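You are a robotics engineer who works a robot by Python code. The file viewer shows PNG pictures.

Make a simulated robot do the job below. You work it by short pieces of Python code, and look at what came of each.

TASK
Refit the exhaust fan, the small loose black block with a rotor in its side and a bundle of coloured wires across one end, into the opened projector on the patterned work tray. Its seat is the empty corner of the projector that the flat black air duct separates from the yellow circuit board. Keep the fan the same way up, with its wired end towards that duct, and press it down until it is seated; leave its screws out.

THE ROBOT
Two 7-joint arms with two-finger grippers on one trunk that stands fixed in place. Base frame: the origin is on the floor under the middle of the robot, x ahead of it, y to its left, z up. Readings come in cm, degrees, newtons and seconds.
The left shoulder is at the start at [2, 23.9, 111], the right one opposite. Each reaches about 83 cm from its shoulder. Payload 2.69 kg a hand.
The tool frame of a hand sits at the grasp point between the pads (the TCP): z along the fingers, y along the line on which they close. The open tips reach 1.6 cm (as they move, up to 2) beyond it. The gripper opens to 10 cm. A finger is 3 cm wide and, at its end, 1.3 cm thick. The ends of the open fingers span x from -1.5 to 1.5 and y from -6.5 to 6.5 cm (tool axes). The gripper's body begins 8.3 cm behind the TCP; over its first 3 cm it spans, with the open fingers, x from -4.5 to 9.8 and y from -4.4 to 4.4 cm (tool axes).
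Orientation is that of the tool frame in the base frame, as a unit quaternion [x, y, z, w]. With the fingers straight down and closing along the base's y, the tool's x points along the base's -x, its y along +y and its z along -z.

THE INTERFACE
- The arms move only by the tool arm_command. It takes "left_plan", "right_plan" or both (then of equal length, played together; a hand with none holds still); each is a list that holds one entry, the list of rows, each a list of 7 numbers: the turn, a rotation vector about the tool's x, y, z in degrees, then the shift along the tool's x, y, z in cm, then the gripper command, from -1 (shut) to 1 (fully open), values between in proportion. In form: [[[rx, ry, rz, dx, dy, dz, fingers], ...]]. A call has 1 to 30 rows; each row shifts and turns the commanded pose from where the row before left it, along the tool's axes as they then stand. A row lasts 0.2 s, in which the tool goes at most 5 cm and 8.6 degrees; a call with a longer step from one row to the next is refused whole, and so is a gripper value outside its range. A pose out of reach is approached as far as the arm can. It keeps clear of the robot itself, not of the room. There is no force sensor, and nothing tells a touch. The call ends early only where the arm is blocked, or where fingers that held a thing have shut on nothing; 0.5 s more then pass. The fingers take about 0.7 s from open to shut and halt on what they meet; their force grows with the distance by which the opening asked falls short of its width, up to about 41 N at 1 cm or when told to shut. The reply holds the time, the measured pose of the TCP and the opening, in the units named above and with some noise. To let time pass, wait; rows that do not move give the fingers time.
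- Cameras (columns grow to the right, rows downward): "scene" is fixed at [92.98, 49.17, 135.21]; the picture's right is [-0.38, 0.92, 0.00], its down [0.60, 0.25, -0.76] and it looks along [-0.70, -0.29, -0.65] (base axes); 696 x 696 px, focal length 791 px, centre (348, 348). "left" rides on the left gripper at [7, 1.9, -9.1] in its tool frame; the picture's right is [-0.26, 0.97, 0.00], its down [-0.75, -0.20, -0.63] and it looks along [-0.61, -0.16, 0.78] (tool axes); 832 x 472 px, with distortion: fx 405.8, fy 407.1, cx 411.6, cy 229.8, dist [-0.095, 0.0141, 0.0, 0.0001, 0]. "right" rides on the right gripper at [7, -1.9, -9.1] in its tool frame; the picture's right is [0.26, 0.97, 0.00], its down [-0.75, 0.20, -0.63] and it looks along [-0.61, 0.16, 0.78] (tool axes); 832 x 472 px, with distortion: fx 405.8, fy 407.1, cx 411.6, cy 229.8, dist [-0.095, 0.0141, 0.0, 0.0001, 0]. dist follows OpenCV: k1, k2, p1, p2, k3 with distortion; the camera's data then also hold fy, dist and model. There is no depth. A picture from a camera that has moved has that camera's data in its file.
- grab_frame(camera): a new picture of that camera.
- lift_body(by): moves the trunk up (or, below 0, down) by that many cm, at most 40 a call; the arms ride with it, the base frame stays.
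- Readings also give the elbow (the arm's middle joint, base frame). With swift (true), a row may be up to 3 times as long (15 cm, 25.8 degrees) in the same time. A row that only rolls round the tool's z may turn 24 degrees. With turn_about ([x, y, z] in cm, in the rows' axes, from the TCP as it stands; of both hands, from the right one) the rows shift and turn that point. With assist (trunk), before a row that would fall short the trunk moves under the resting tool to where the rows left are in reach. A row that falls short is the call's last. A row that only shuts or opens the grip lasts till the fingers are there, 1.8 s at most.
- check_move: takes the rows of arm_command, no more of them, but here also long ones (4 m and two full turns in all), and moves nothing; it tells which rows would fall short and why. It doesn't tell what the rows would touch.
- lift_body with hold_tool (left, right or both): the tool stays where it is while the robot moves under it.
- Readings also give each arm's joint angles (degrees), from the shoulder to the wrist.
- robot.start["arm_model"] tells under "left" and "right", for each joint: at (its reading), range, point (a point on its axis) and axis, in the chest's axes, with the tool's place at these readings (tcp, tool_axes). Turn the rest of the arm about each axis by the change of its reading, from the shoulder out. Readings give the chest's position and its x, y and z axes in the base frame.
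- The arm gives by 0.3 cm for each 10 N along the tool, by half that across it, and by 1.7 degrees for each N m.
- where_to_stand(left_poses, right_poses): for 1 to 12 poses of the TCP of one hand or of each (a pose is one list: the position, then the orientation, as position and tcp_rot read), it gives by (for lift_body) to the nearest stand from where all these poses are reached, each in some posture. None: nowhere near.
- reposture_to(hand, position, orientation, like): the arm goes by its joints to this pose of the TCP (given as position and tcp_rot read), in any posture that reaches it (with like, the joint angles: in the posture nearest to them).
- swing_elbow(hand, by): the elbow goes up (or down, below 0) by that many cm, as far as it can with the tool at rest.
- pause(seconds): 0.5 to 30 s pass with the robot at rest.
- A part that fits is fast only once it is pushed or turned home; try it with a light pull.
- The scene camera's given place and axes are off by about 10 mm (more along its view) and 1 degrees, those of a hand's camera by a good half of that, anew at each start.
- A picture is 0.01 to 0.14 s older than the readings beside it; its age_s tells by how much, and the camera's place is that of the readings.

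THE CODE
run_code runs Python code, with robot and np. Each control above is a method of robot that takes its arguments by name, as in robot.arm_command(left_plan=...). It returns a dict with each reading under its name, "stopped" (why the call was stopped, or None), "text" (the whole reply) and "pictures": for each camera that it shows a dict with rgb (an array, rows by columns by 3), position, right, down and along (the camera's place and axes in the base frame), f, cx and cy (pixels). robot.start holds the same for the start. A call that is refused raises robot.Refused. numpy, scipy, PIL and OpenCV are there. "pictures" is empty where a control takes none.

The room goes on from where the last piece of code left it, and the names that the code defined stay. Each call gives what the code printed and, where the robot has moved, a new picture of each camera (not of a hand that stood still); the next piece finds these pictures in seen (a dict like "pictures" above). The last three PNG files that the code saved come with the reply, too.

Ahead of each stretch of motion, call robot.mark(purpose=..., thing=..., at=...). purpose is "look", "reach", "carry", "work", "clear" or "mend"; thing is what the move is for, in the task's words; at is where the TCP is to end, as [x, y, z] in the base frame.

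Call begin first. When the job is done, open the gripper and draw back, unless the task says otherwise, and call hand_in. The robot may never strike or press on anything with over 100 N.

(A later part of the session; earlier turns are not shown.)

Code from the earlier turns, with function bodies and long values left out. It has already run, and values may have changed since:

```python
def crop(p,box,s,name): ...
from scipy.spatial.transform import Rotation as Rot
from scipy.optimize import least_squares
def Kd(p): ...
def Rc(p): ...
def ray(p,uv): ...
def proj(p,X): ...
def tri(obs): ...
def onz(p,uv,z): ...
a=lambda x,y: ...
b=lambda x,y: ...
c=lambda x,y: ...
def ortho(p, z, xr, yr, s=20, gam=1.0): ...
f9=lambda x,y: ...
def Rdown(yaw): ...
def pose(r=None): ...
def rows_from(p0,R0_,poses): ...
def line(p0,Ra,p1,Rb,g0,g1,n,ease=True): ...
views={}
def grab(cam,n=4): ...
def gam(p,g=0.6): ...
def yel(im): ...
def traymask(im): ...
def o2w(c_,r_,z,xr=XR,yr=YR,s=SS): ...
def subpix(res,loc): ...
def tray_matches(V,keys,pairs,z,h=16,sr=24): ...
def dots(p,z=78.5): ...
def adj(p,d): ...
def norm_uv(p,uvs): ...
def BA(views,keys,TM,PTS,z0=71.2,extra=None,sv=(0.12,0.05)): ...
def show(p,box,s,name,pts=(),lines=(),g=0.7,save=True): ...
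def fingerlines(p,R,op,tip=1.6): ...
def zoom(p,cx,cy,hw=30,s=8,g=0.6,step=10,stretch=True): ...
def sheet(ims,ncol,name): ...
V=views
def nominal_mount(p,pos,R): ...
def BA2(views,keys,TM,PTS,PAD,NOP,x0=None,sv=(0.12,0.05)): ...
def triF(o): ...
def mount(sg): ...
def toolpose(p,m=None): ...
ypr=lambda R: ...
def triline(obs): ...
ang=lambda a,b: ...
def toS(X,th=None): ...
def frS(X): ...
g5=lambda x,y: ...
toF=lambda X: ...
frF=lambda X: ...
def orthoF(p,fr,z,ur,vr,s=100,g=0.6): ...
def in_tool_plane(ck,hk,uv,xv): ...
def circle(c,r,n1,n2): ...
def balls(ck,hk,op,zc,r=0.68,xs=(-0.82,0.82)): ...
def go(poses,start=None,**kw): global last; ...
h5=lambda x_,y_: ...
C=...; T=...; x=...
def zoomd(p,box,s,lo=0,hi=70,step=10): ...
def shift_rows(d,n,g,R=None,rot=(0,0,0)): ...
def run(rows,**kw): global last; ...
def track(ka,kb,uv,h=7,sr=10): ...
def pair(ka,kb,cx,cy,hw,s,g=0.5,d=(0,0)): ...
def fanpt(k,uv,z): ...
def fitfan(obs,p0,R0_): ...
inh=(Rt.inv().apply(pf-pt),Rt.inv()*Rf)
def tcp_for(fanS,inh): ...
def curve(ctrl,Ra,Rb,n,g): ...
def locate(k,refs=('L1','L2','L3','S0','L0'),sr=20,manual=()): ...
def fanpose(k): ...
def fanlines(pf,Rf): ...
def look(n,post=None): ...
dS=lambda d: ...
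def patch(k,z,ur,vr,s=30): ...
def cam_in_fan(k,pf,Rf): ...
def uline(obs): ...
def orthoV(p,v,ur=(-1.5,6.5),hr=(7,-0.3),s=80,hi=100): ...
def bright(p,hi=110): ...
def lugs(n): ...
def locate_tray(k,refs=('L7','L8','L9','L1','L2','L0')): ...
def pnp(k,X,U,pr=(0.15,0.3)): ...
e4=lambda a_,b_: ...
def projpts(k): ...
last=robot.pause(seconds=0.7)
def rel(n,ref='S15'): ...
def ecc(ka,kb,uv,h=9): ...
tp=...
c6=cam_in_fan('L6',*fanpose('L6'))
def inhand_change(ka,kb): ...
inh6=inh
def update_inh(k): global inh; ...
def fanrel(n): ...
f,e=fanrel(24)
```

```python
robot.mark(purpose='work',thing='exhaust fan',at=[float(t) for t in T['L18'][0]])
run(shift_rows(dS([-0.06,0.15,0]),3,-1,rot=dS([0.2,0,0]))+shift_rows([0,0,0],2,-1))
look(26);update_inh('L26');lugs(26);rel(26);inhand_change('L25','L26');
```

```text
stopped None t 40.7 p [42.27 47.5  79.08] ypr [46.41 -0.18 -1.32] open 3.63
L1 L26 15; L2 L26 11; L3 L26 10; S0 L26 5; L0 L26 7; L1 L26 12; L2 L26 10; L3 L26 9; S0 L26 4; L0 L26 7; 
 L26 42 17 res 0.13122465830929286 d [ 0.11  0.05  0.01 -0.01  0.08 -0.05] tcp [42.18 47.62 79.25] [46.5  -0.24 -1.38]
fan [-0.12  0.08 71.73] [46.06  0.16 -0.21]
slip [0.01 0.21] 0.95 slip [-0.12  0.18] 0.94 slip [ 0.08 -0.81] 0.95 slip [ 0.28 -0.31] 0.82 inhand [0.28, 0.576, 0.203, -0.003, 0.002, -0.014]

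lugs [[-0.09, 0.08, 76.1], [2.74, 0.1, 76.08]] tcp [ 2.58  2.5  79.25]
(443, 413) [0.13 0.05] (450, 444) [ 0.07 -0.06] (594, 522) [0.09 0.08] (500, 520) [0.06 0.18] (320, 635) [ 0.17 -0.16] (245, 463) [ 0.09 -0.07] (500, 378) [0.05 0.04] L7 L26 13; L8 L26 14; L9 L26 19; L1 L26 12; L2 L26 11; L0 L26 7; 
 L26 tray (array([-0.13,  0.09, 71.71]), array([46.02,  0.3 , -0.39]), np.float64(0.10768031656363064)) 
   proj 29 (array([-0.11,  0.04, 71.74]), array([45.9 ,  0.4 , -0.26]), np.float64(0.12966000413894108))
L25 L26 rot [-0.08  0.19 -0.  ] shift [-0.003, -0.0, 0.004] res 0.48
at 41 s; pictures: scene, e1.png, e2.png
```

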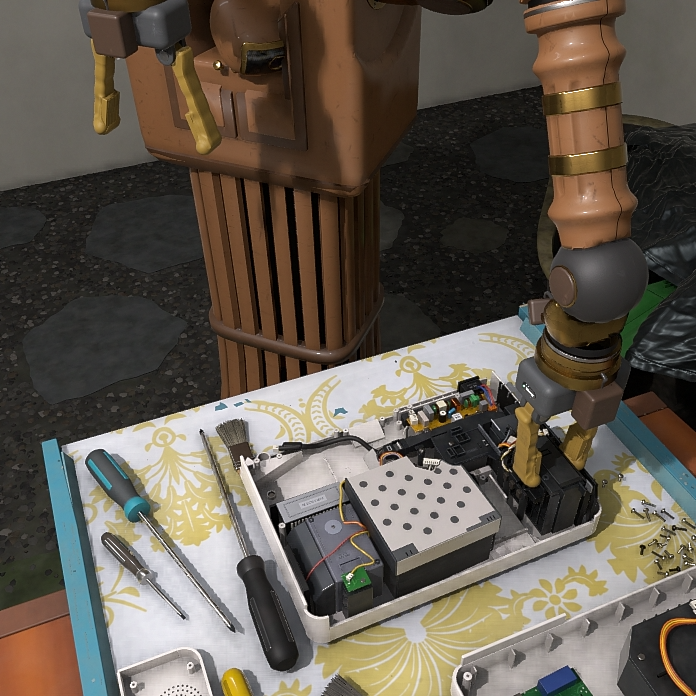

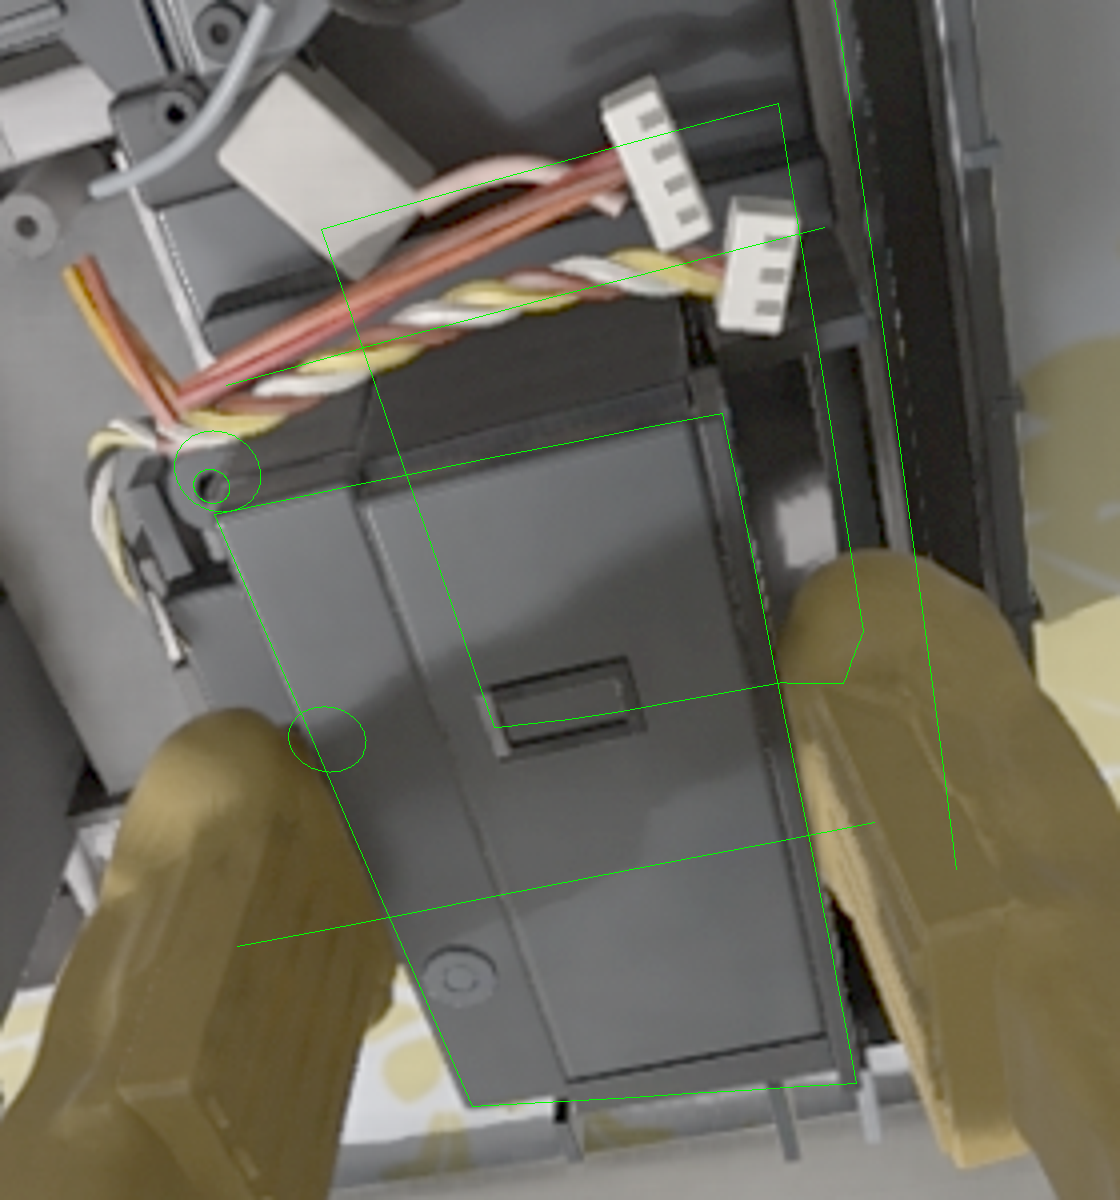

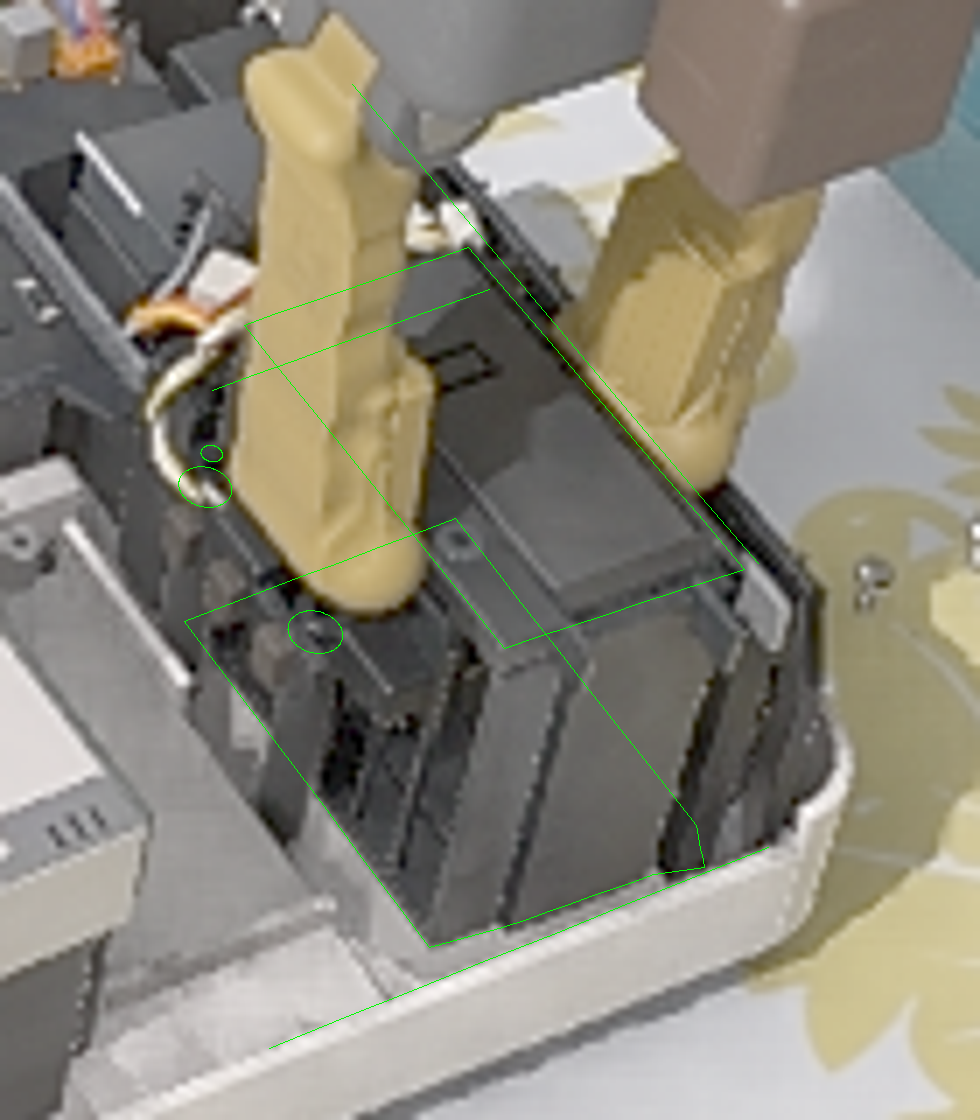

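```python
robot.mark(purpose='work',thing='exhaust fan',at=[float(t) for t in T['L18'][0]])
run(shift_rows(dS([0,-0.04,-1.3]),5,-1)+shift_rows([0,0,0],5,-1))
look(27);update_inh('L27');lugs(27);rel(27,'S26');inhand_change('L26','L27');
sheet([zoomd(V[k],(305,100,355,150),10,hi=110) for k in('L15','L18','L26','L27')],2,'e3.png')
```

```text
stopped None t 42.8 p [42.14 47.45 78.99] ypr [46.42 -0.48 -1.2 ] open 3.63
L1 L27 14; L2 L27 10; L3 L27 9; S0 L27 4; L0 L27 7; L1 L27 11; L2 L27 11; L3 L27 10; S0 L27 5; L0 L27 7; 
 L27 44 17 res 0.1433923046222958 d [ 0.03  0.01  0.13  0.08  0.19 -0.05] tcp [42.19 47.59 79.12] [46.51 -0.44 -1.28]
fan [-0.12  0.05 71.61] [46.05  0.16 -0.23]
slip [-0.02  0.17] 0.96 slip [-0.24  0.04] 0.93 slip [ 0.15 -0.96] 0.95 slip [ 0.27 -0.71] 0.83 inhand [0.437, 0.451, 0.217, 0.001, 0.003, -0.026]

lugs [[-0.07, 0.06, 75.94], [2.76, 0.08, 75.94]] tcp [ 2.58  2.47 79.12]
(443, 413) [ 0.   -0.08] (450, 444) [ 0.06 -0.12] (594, 522) [-0.13 -0.24] (500, 520) [ 0.09 -0.09] (320, 635) [ 0.54 -0.27] (245, 463) [0.08 0.05] (500, 378) [ 0.02 -0.1 ] L7 L27 12; L8 L27 14; L9 L27 17; L1 L27 11; L2 L27 11; L0 L27 7; 
 L27 tray (array([-0.09,  0.09, 71.55]), array([46.04,  0.02, -0.14]), np.float64(0.11551116453703969)) 
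   proj 29 (array([-0.05,  0.02, 71.56]), array([45.82,  0.06, -0.04]), np.float64(0.1049558377948756))
L26 L27 rot [ 0.13 -0.06  0.01] shift [0.001, -0.0, -0.008] res 0.44
at 43 s; pictures: scene, e1.png, e2.png, e3.png
```

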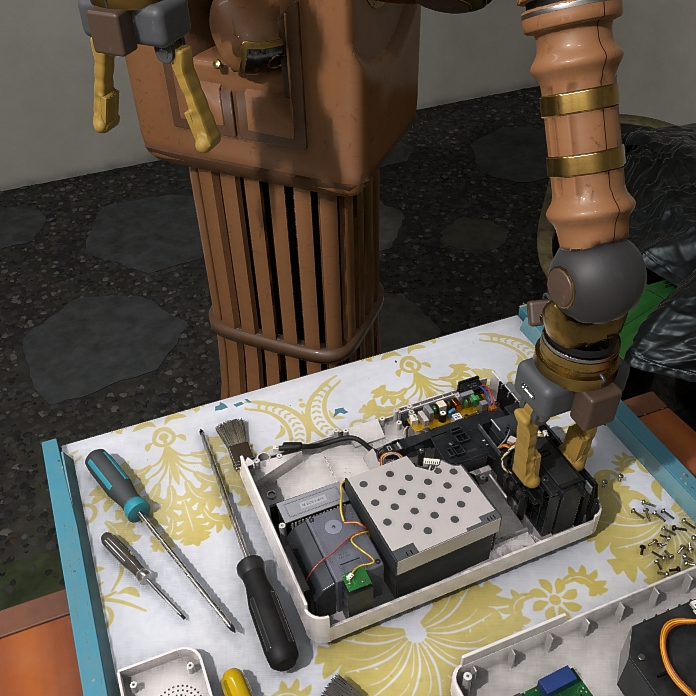

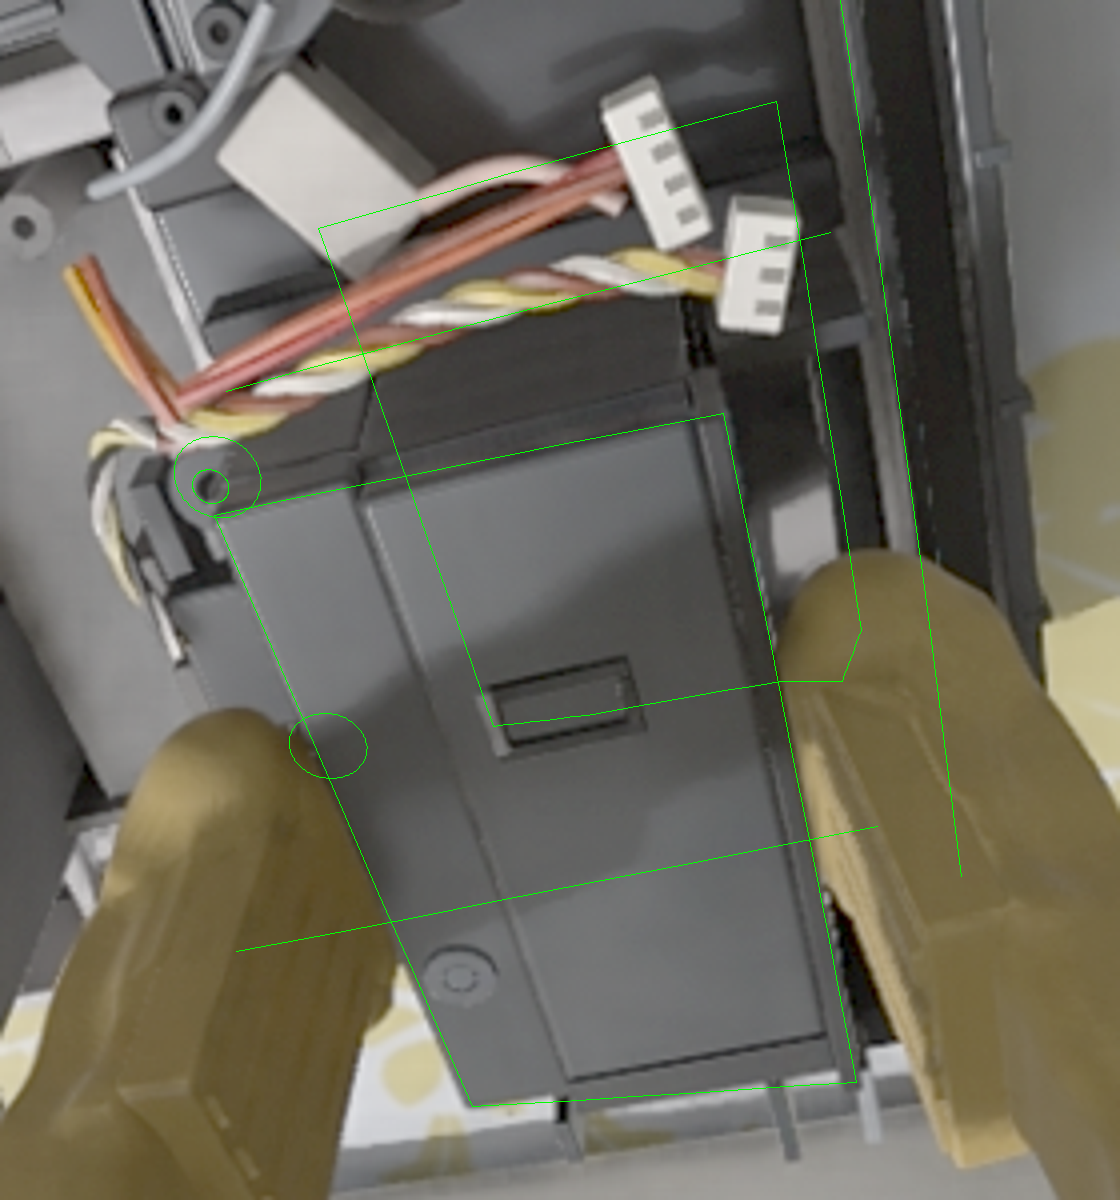

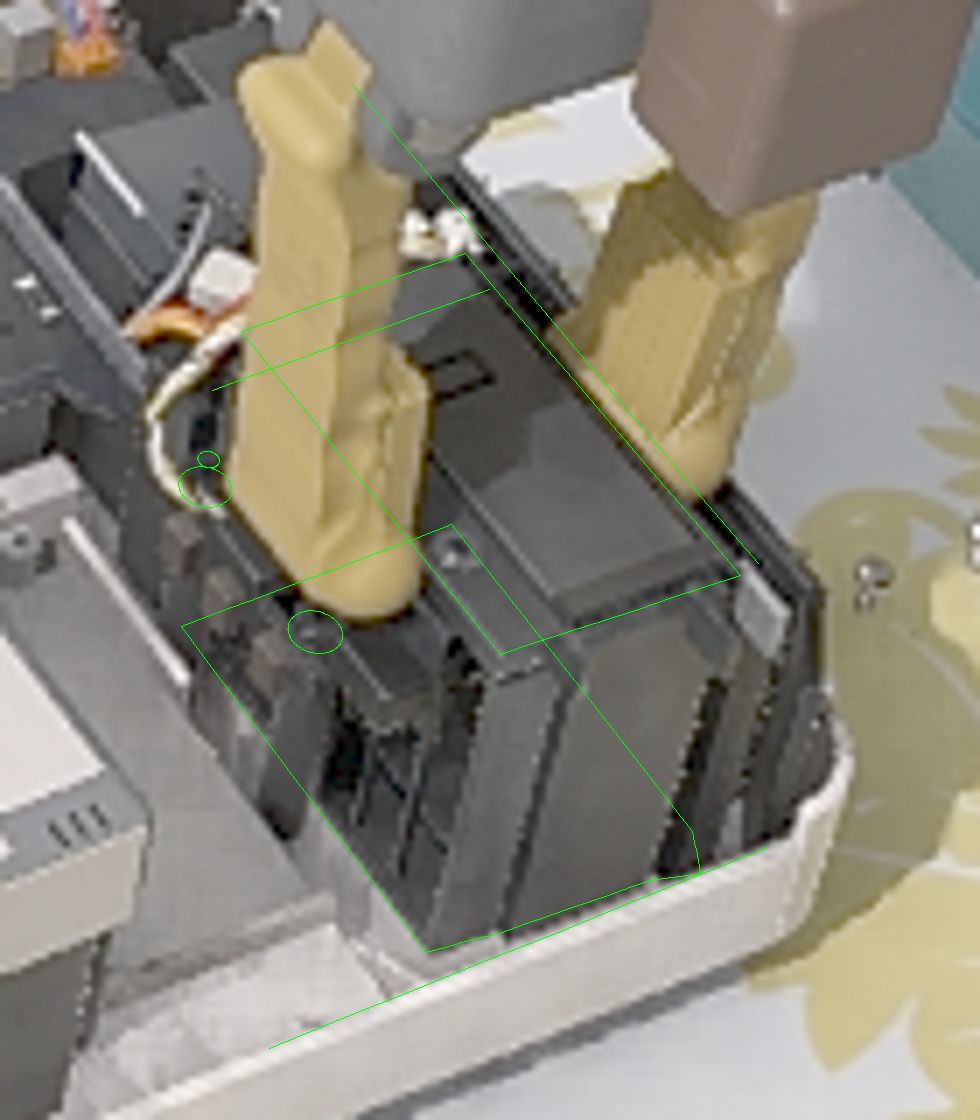

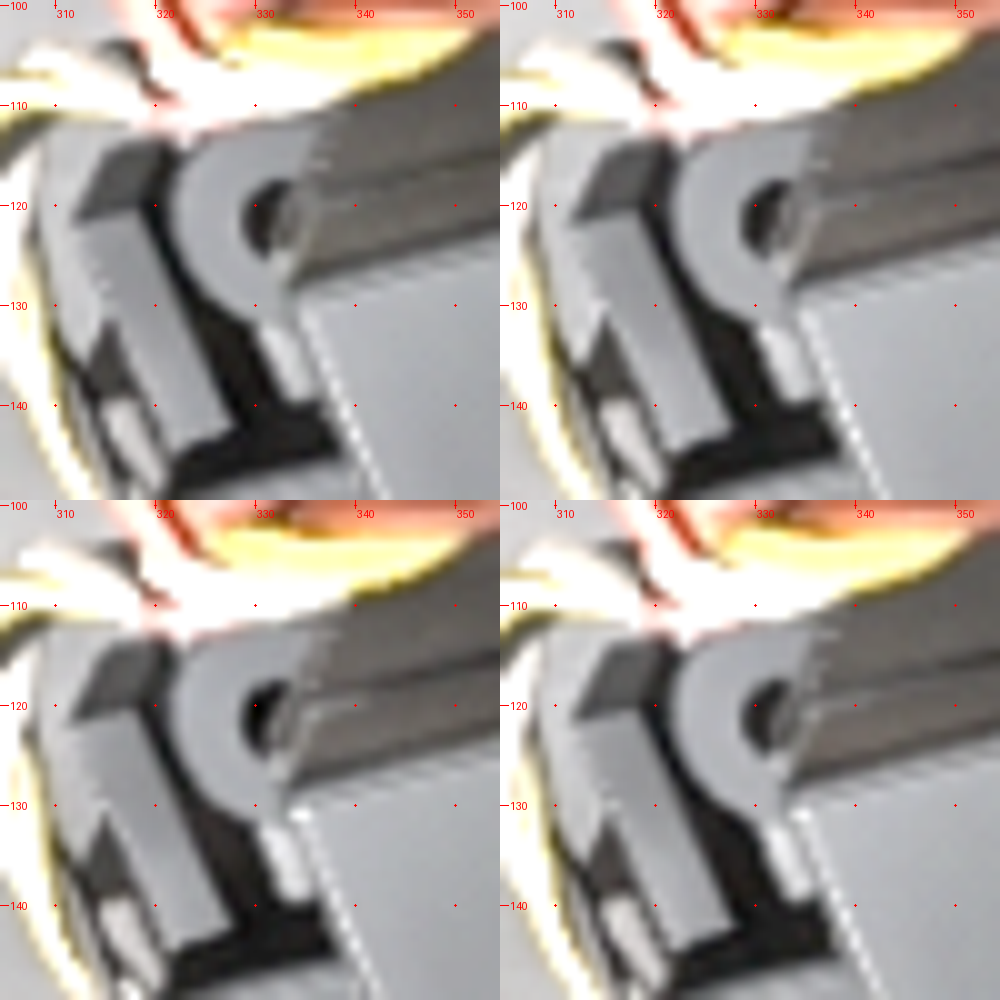

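```python
robot.mark(purpose='work',thing='exhaust fan',at=[float(t) for t in T['L27'][0]+[0,0,0.1]])
run(shift_rows([0,0,1.0],3,-1)+shift_rows([0,0,0.17],2,-1)+shift_rows([0,0,0],2,-1))
look(28);rel(28,'S27');f,e=fanrel(28);print(last['left_joint angles'])
if f[2]<71.6:
    run(shift_rows([0,0,0.1],1,-1)+shift_rows([0,0,0],2,-1))
    look(29);rel(29,'S27');print(last['left_joint angles'])
```

```text
stopped None t 44.3 p [42.13 47.45 78.99] ypr [46.42 -0.48 -1.2 ] open 3.63
L1 L28 14; L2 L28 10; L3 L28 9; S0 L28 4; L0 L28 7; L1 L28 11; L2 L28 11; L3 L28 10; S0 L28 5; L0 L28 7; 
 L28 44 17 res 0.15428034916006086 d [ 0.04  0.02  0.13  0.09  0.18 -0.04] tcp [42.19 47.59 79.12] [46.51 -0.45 -1.27]
fan [-0.11  0.07 71.59] [46.07  0.02 -0.06]
slip [-0.02  0.18] 0.95 slip [-0.24  0.04] 0.93 slip [ 0.16 -0.93] 0.95 slip [ 0.26 -0.66] 0.84 (443, 413) [-0.  0.] (450, 444) [0.01 0.01] (594, 522) [-0.01 -0.02] (500, 520) [-0.   -0.02] (320, 635) [-0.16 -0.18] (245, 463) [-0.01  0.01] (500, 378) [-0.03  0.03] L7 L28 12; L8 L28 14; L9 L28 16; L1 L28 11; L2 L28 11; L0 L28 7; 
 L28 tray (array([-0.09,  0.09, 71.55]), array([46.03,  0.03, -0.14]), np.float64(0.1122086412880634)) 
   proj 29 (array([-0.05,  0.02, 71.56]), array([45.82,  0.06, -0.02]), np.float64(0.11862090909019685))

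rel (array([-0.05,  0.02, 71.56]), array([45.82,  0.06, -0.02]), np.float64(0.11862090909019685))
[124.7, 22.6, -22.0, 95.6, 17.9, -25.7, -0.2]
stopped None t 45.0 p [42.13 47.45 78.99] ypr [46.42 -0.48 -1.2 ] open 3.63
L1 L29 14; L2 L29 10; L3 L29 9; S0 L29 4; L0 L29 7; L1 L29 11; L2 L29 11; L3 L29 10; S0 L29 5; L0 L29 7; 
 L29 44 17 res 0.14372284384432987 d [ 0.04  0.02  0.13  0.09  0.19 -0.04] tcp [42.19 47.59 79.13] [46.51 -0.44 -1.26]
fan [-0.11  0.07 71.59] [46.07  0.03 -0.05]
slip [-0.06  0.18] 0.95 slip [-0.16 -0.05] 0.91 slip [ 0.15 -0.93] 0.95 slip [ 0.23 -0.67] 0.83 (443, 413) [-0.  0.] (450, 444) [0.   0.01] (594, 522) [-0.03 -0.04] (500, 520) [-0.01 -0.02] (320, 635) [-0.1  -0.19] (245, 463) [-0.01  0.01] (500, 378) [-0.03  0.03] L7 L29 12; L8 L29 14; L9 L29 17; L1 L29 10; L2 L29 11; L0 L29 7; 
 L29 tray (array([-0.09,  0.09, 71.55]), array([46.04,  0.04, -0.13]), np.float64(0.12037654416022292)) 
   proj 29 (array([-0.05,  0.02, 71.56]), array([45.82,  0.07, -0.02]), np.float64(0.12090622921022032))
[124.7, 22.6, -22.0, 95.6, 17.9, -25.7, -0.2]
at 45 s; pictures: scene, e1.png, e2.png
```

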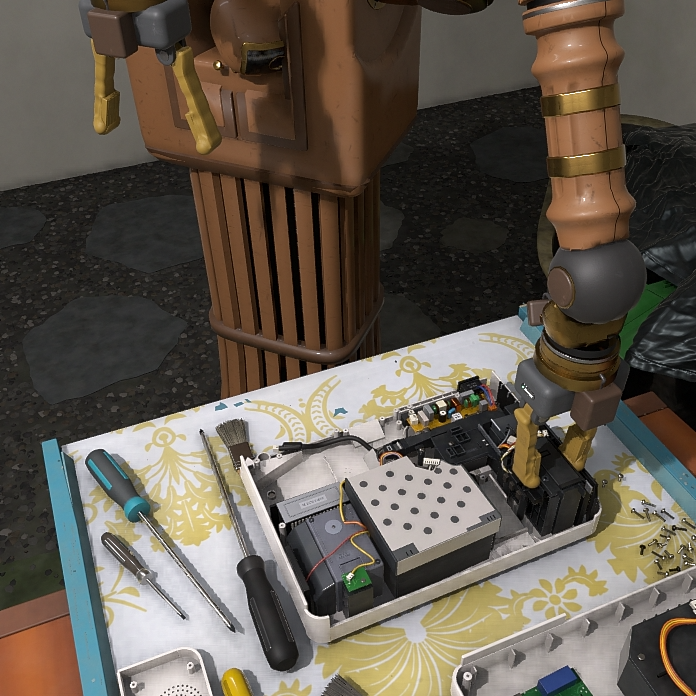

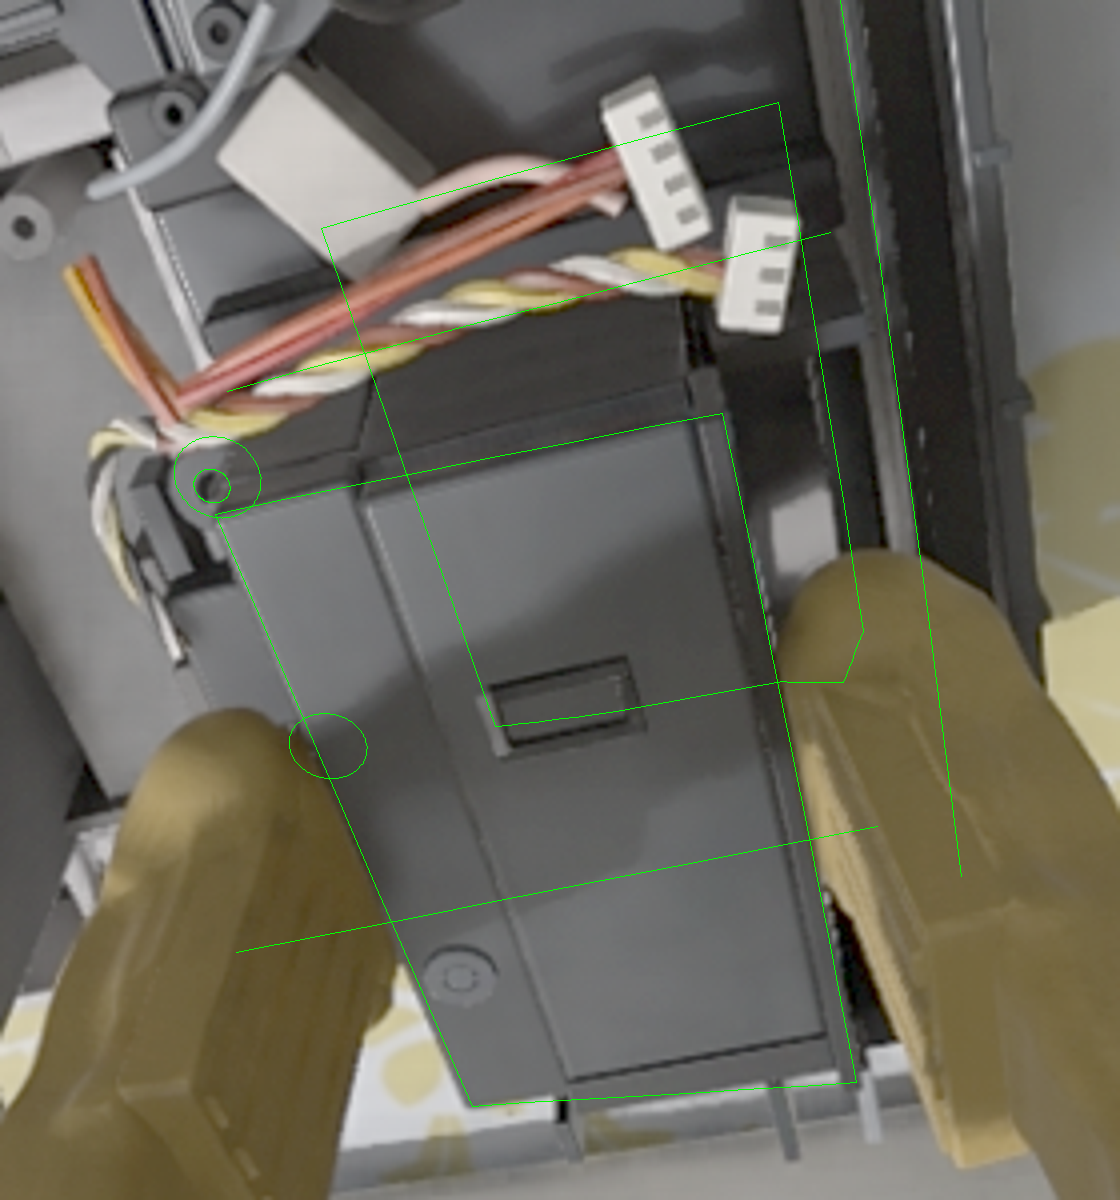

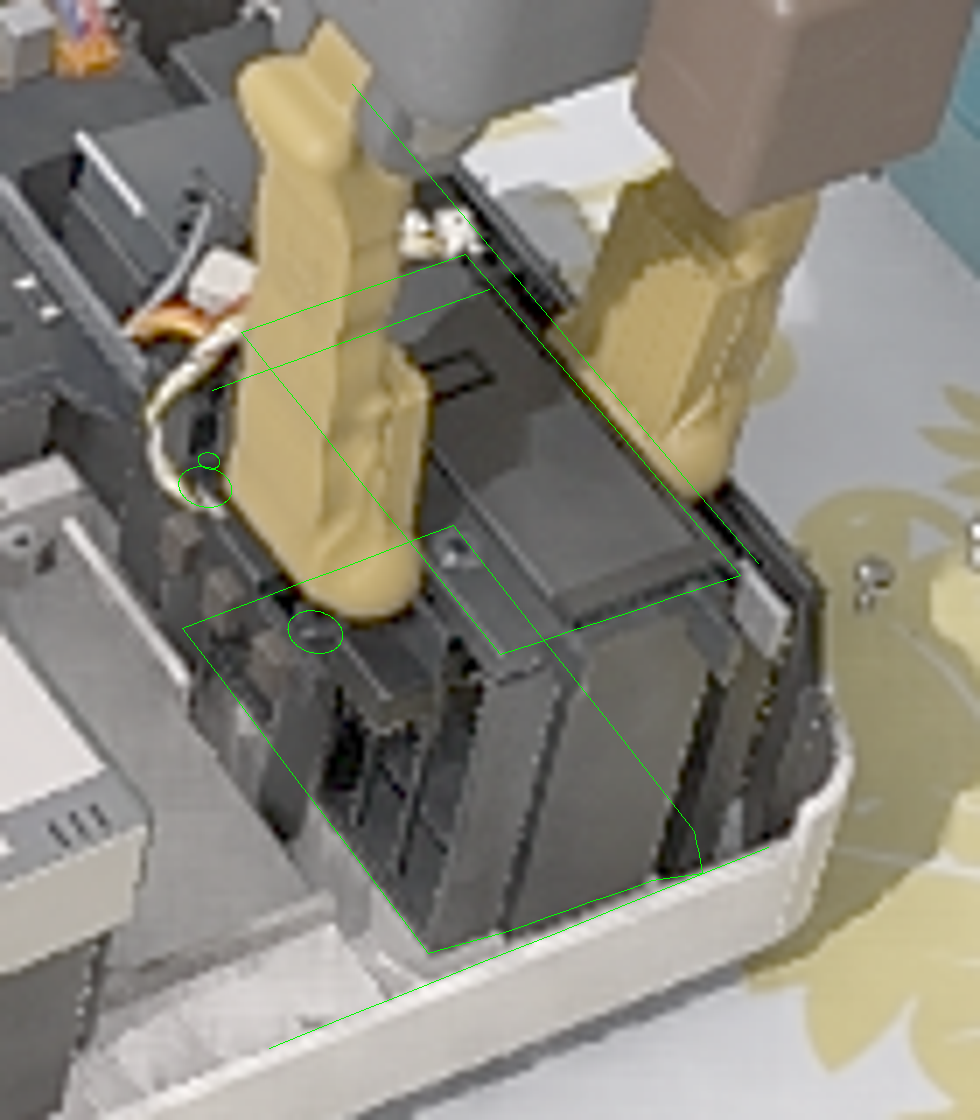

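```python
p0_,R0_=T['L29']
robot.mark(purpose='clear',thing='exhaust fan',at=[float(t) for t in p0_+[0,0,11]])
run(shift_rows([0,0,-0.13],1,-1)+[[0,0,0,0,0,0,0.0]])
if last['left_opening']>4.6:
    run(rows_from(p0_,R0_,line(p0_,R0_,p0_+dS([-1.5,0,11]),R0_,0.0,1.0,7)))
    views['L30']=grab('left',5);views['S30']=grab('scene',5);C['S30']=adj(views['S30'],x[6:12]);locate('L30')
    pf,Rf=fanpose('L29')
    show(C['L30'],(280,0,520,200),5,'e1.png',lines=fanlines(pf,Rf)[1:],g=0.5)
    show(C['S30'],(480,410,620,560),7,'e2.png',lines=fanlines(pf,Rf)[1:],g=0.5)
```

```text
stopped None t 45.8 p [42.03 47.59 79.13] ypr [46.31  0.19 -1.04] open 5.01
stopped None t 47.5 p [41.13 46.57 90.06] ypr [46.31  0.13 -1.19] open 10.01
L1 L30 22; L2 L30 20; L3 L30 11; S0 L30 26; L0 L30 29; L1 L30 22; L2 L30 19; L3 L30 11; S0 L30 26; L0 L30 29; 
 L30 107 21 res 0.1339144387027318 d [ 0.07  0.19  0.08 -0.07  0.2  -0.1 ] tcp [41.21 46.72 90.31] [46.47  0.08 -1.04]
at 48 s; pictures: scene, left, e1.png, e2.png
```

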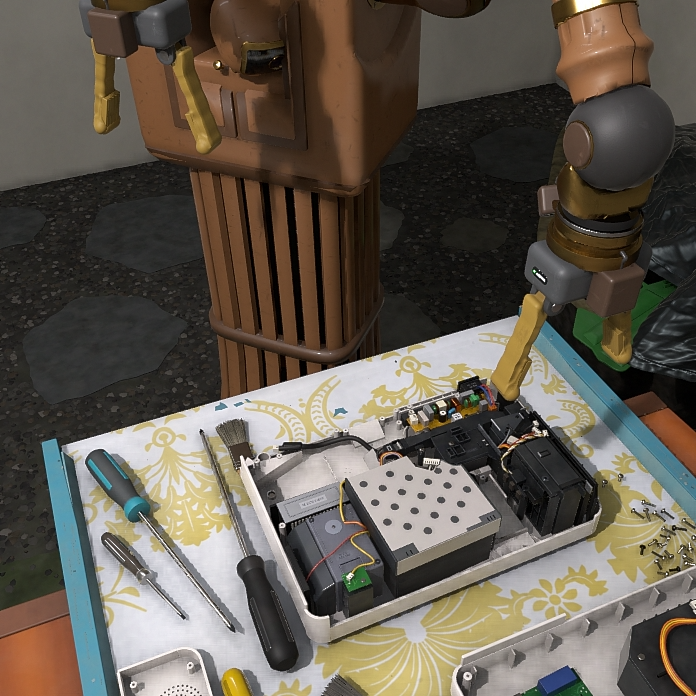

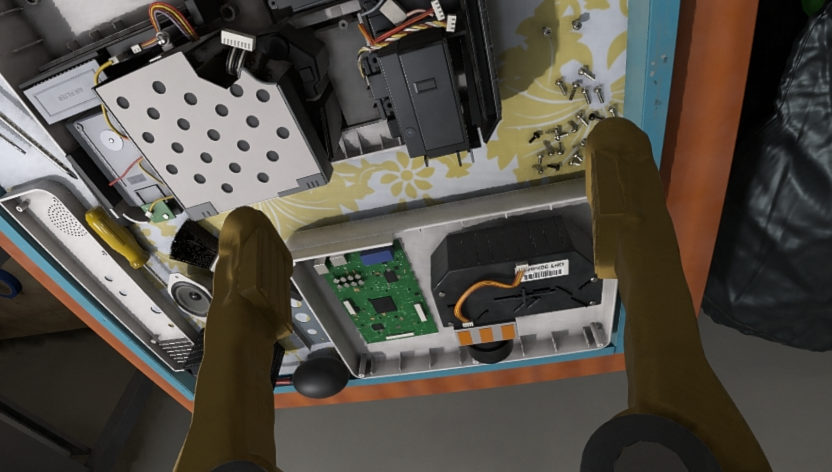

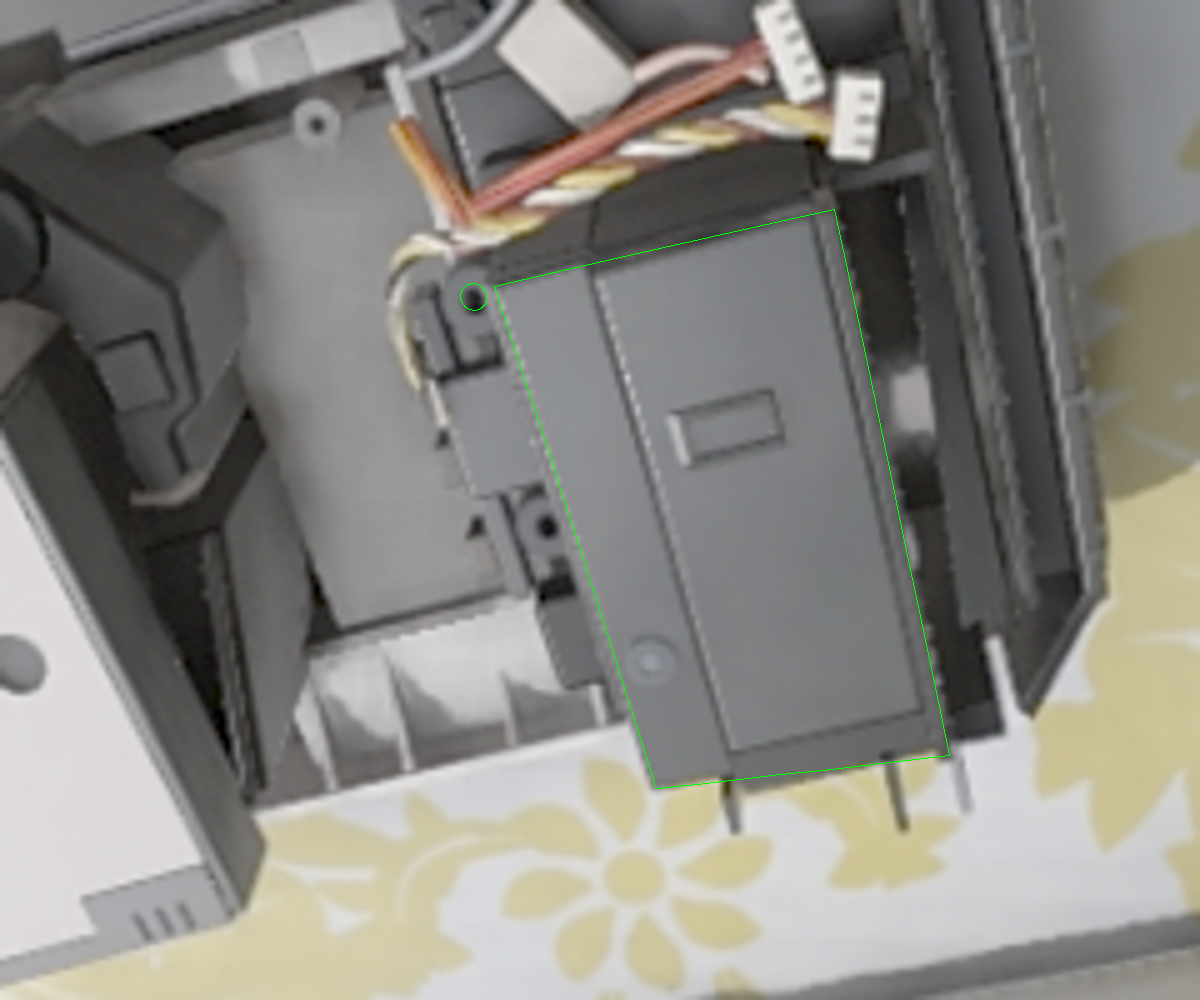

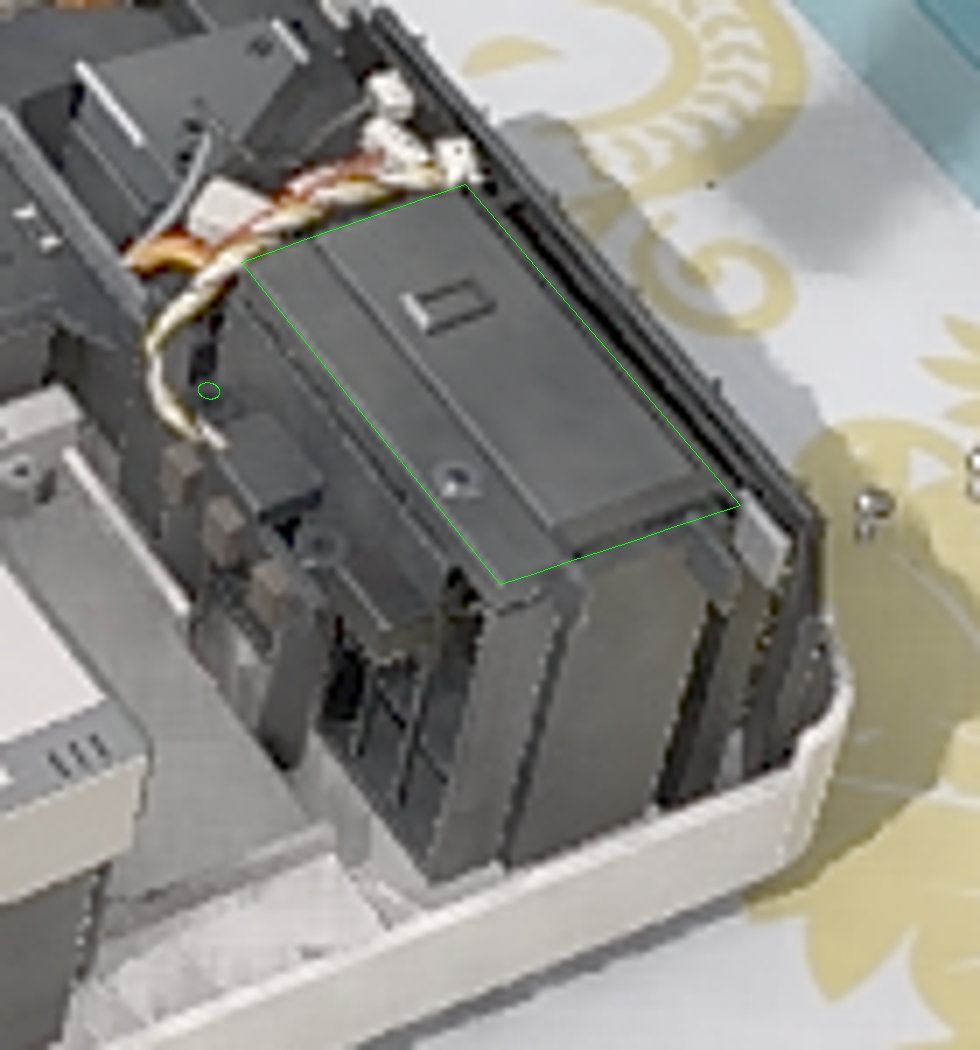

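Request:
hand_in()

```text
Handed in.
```

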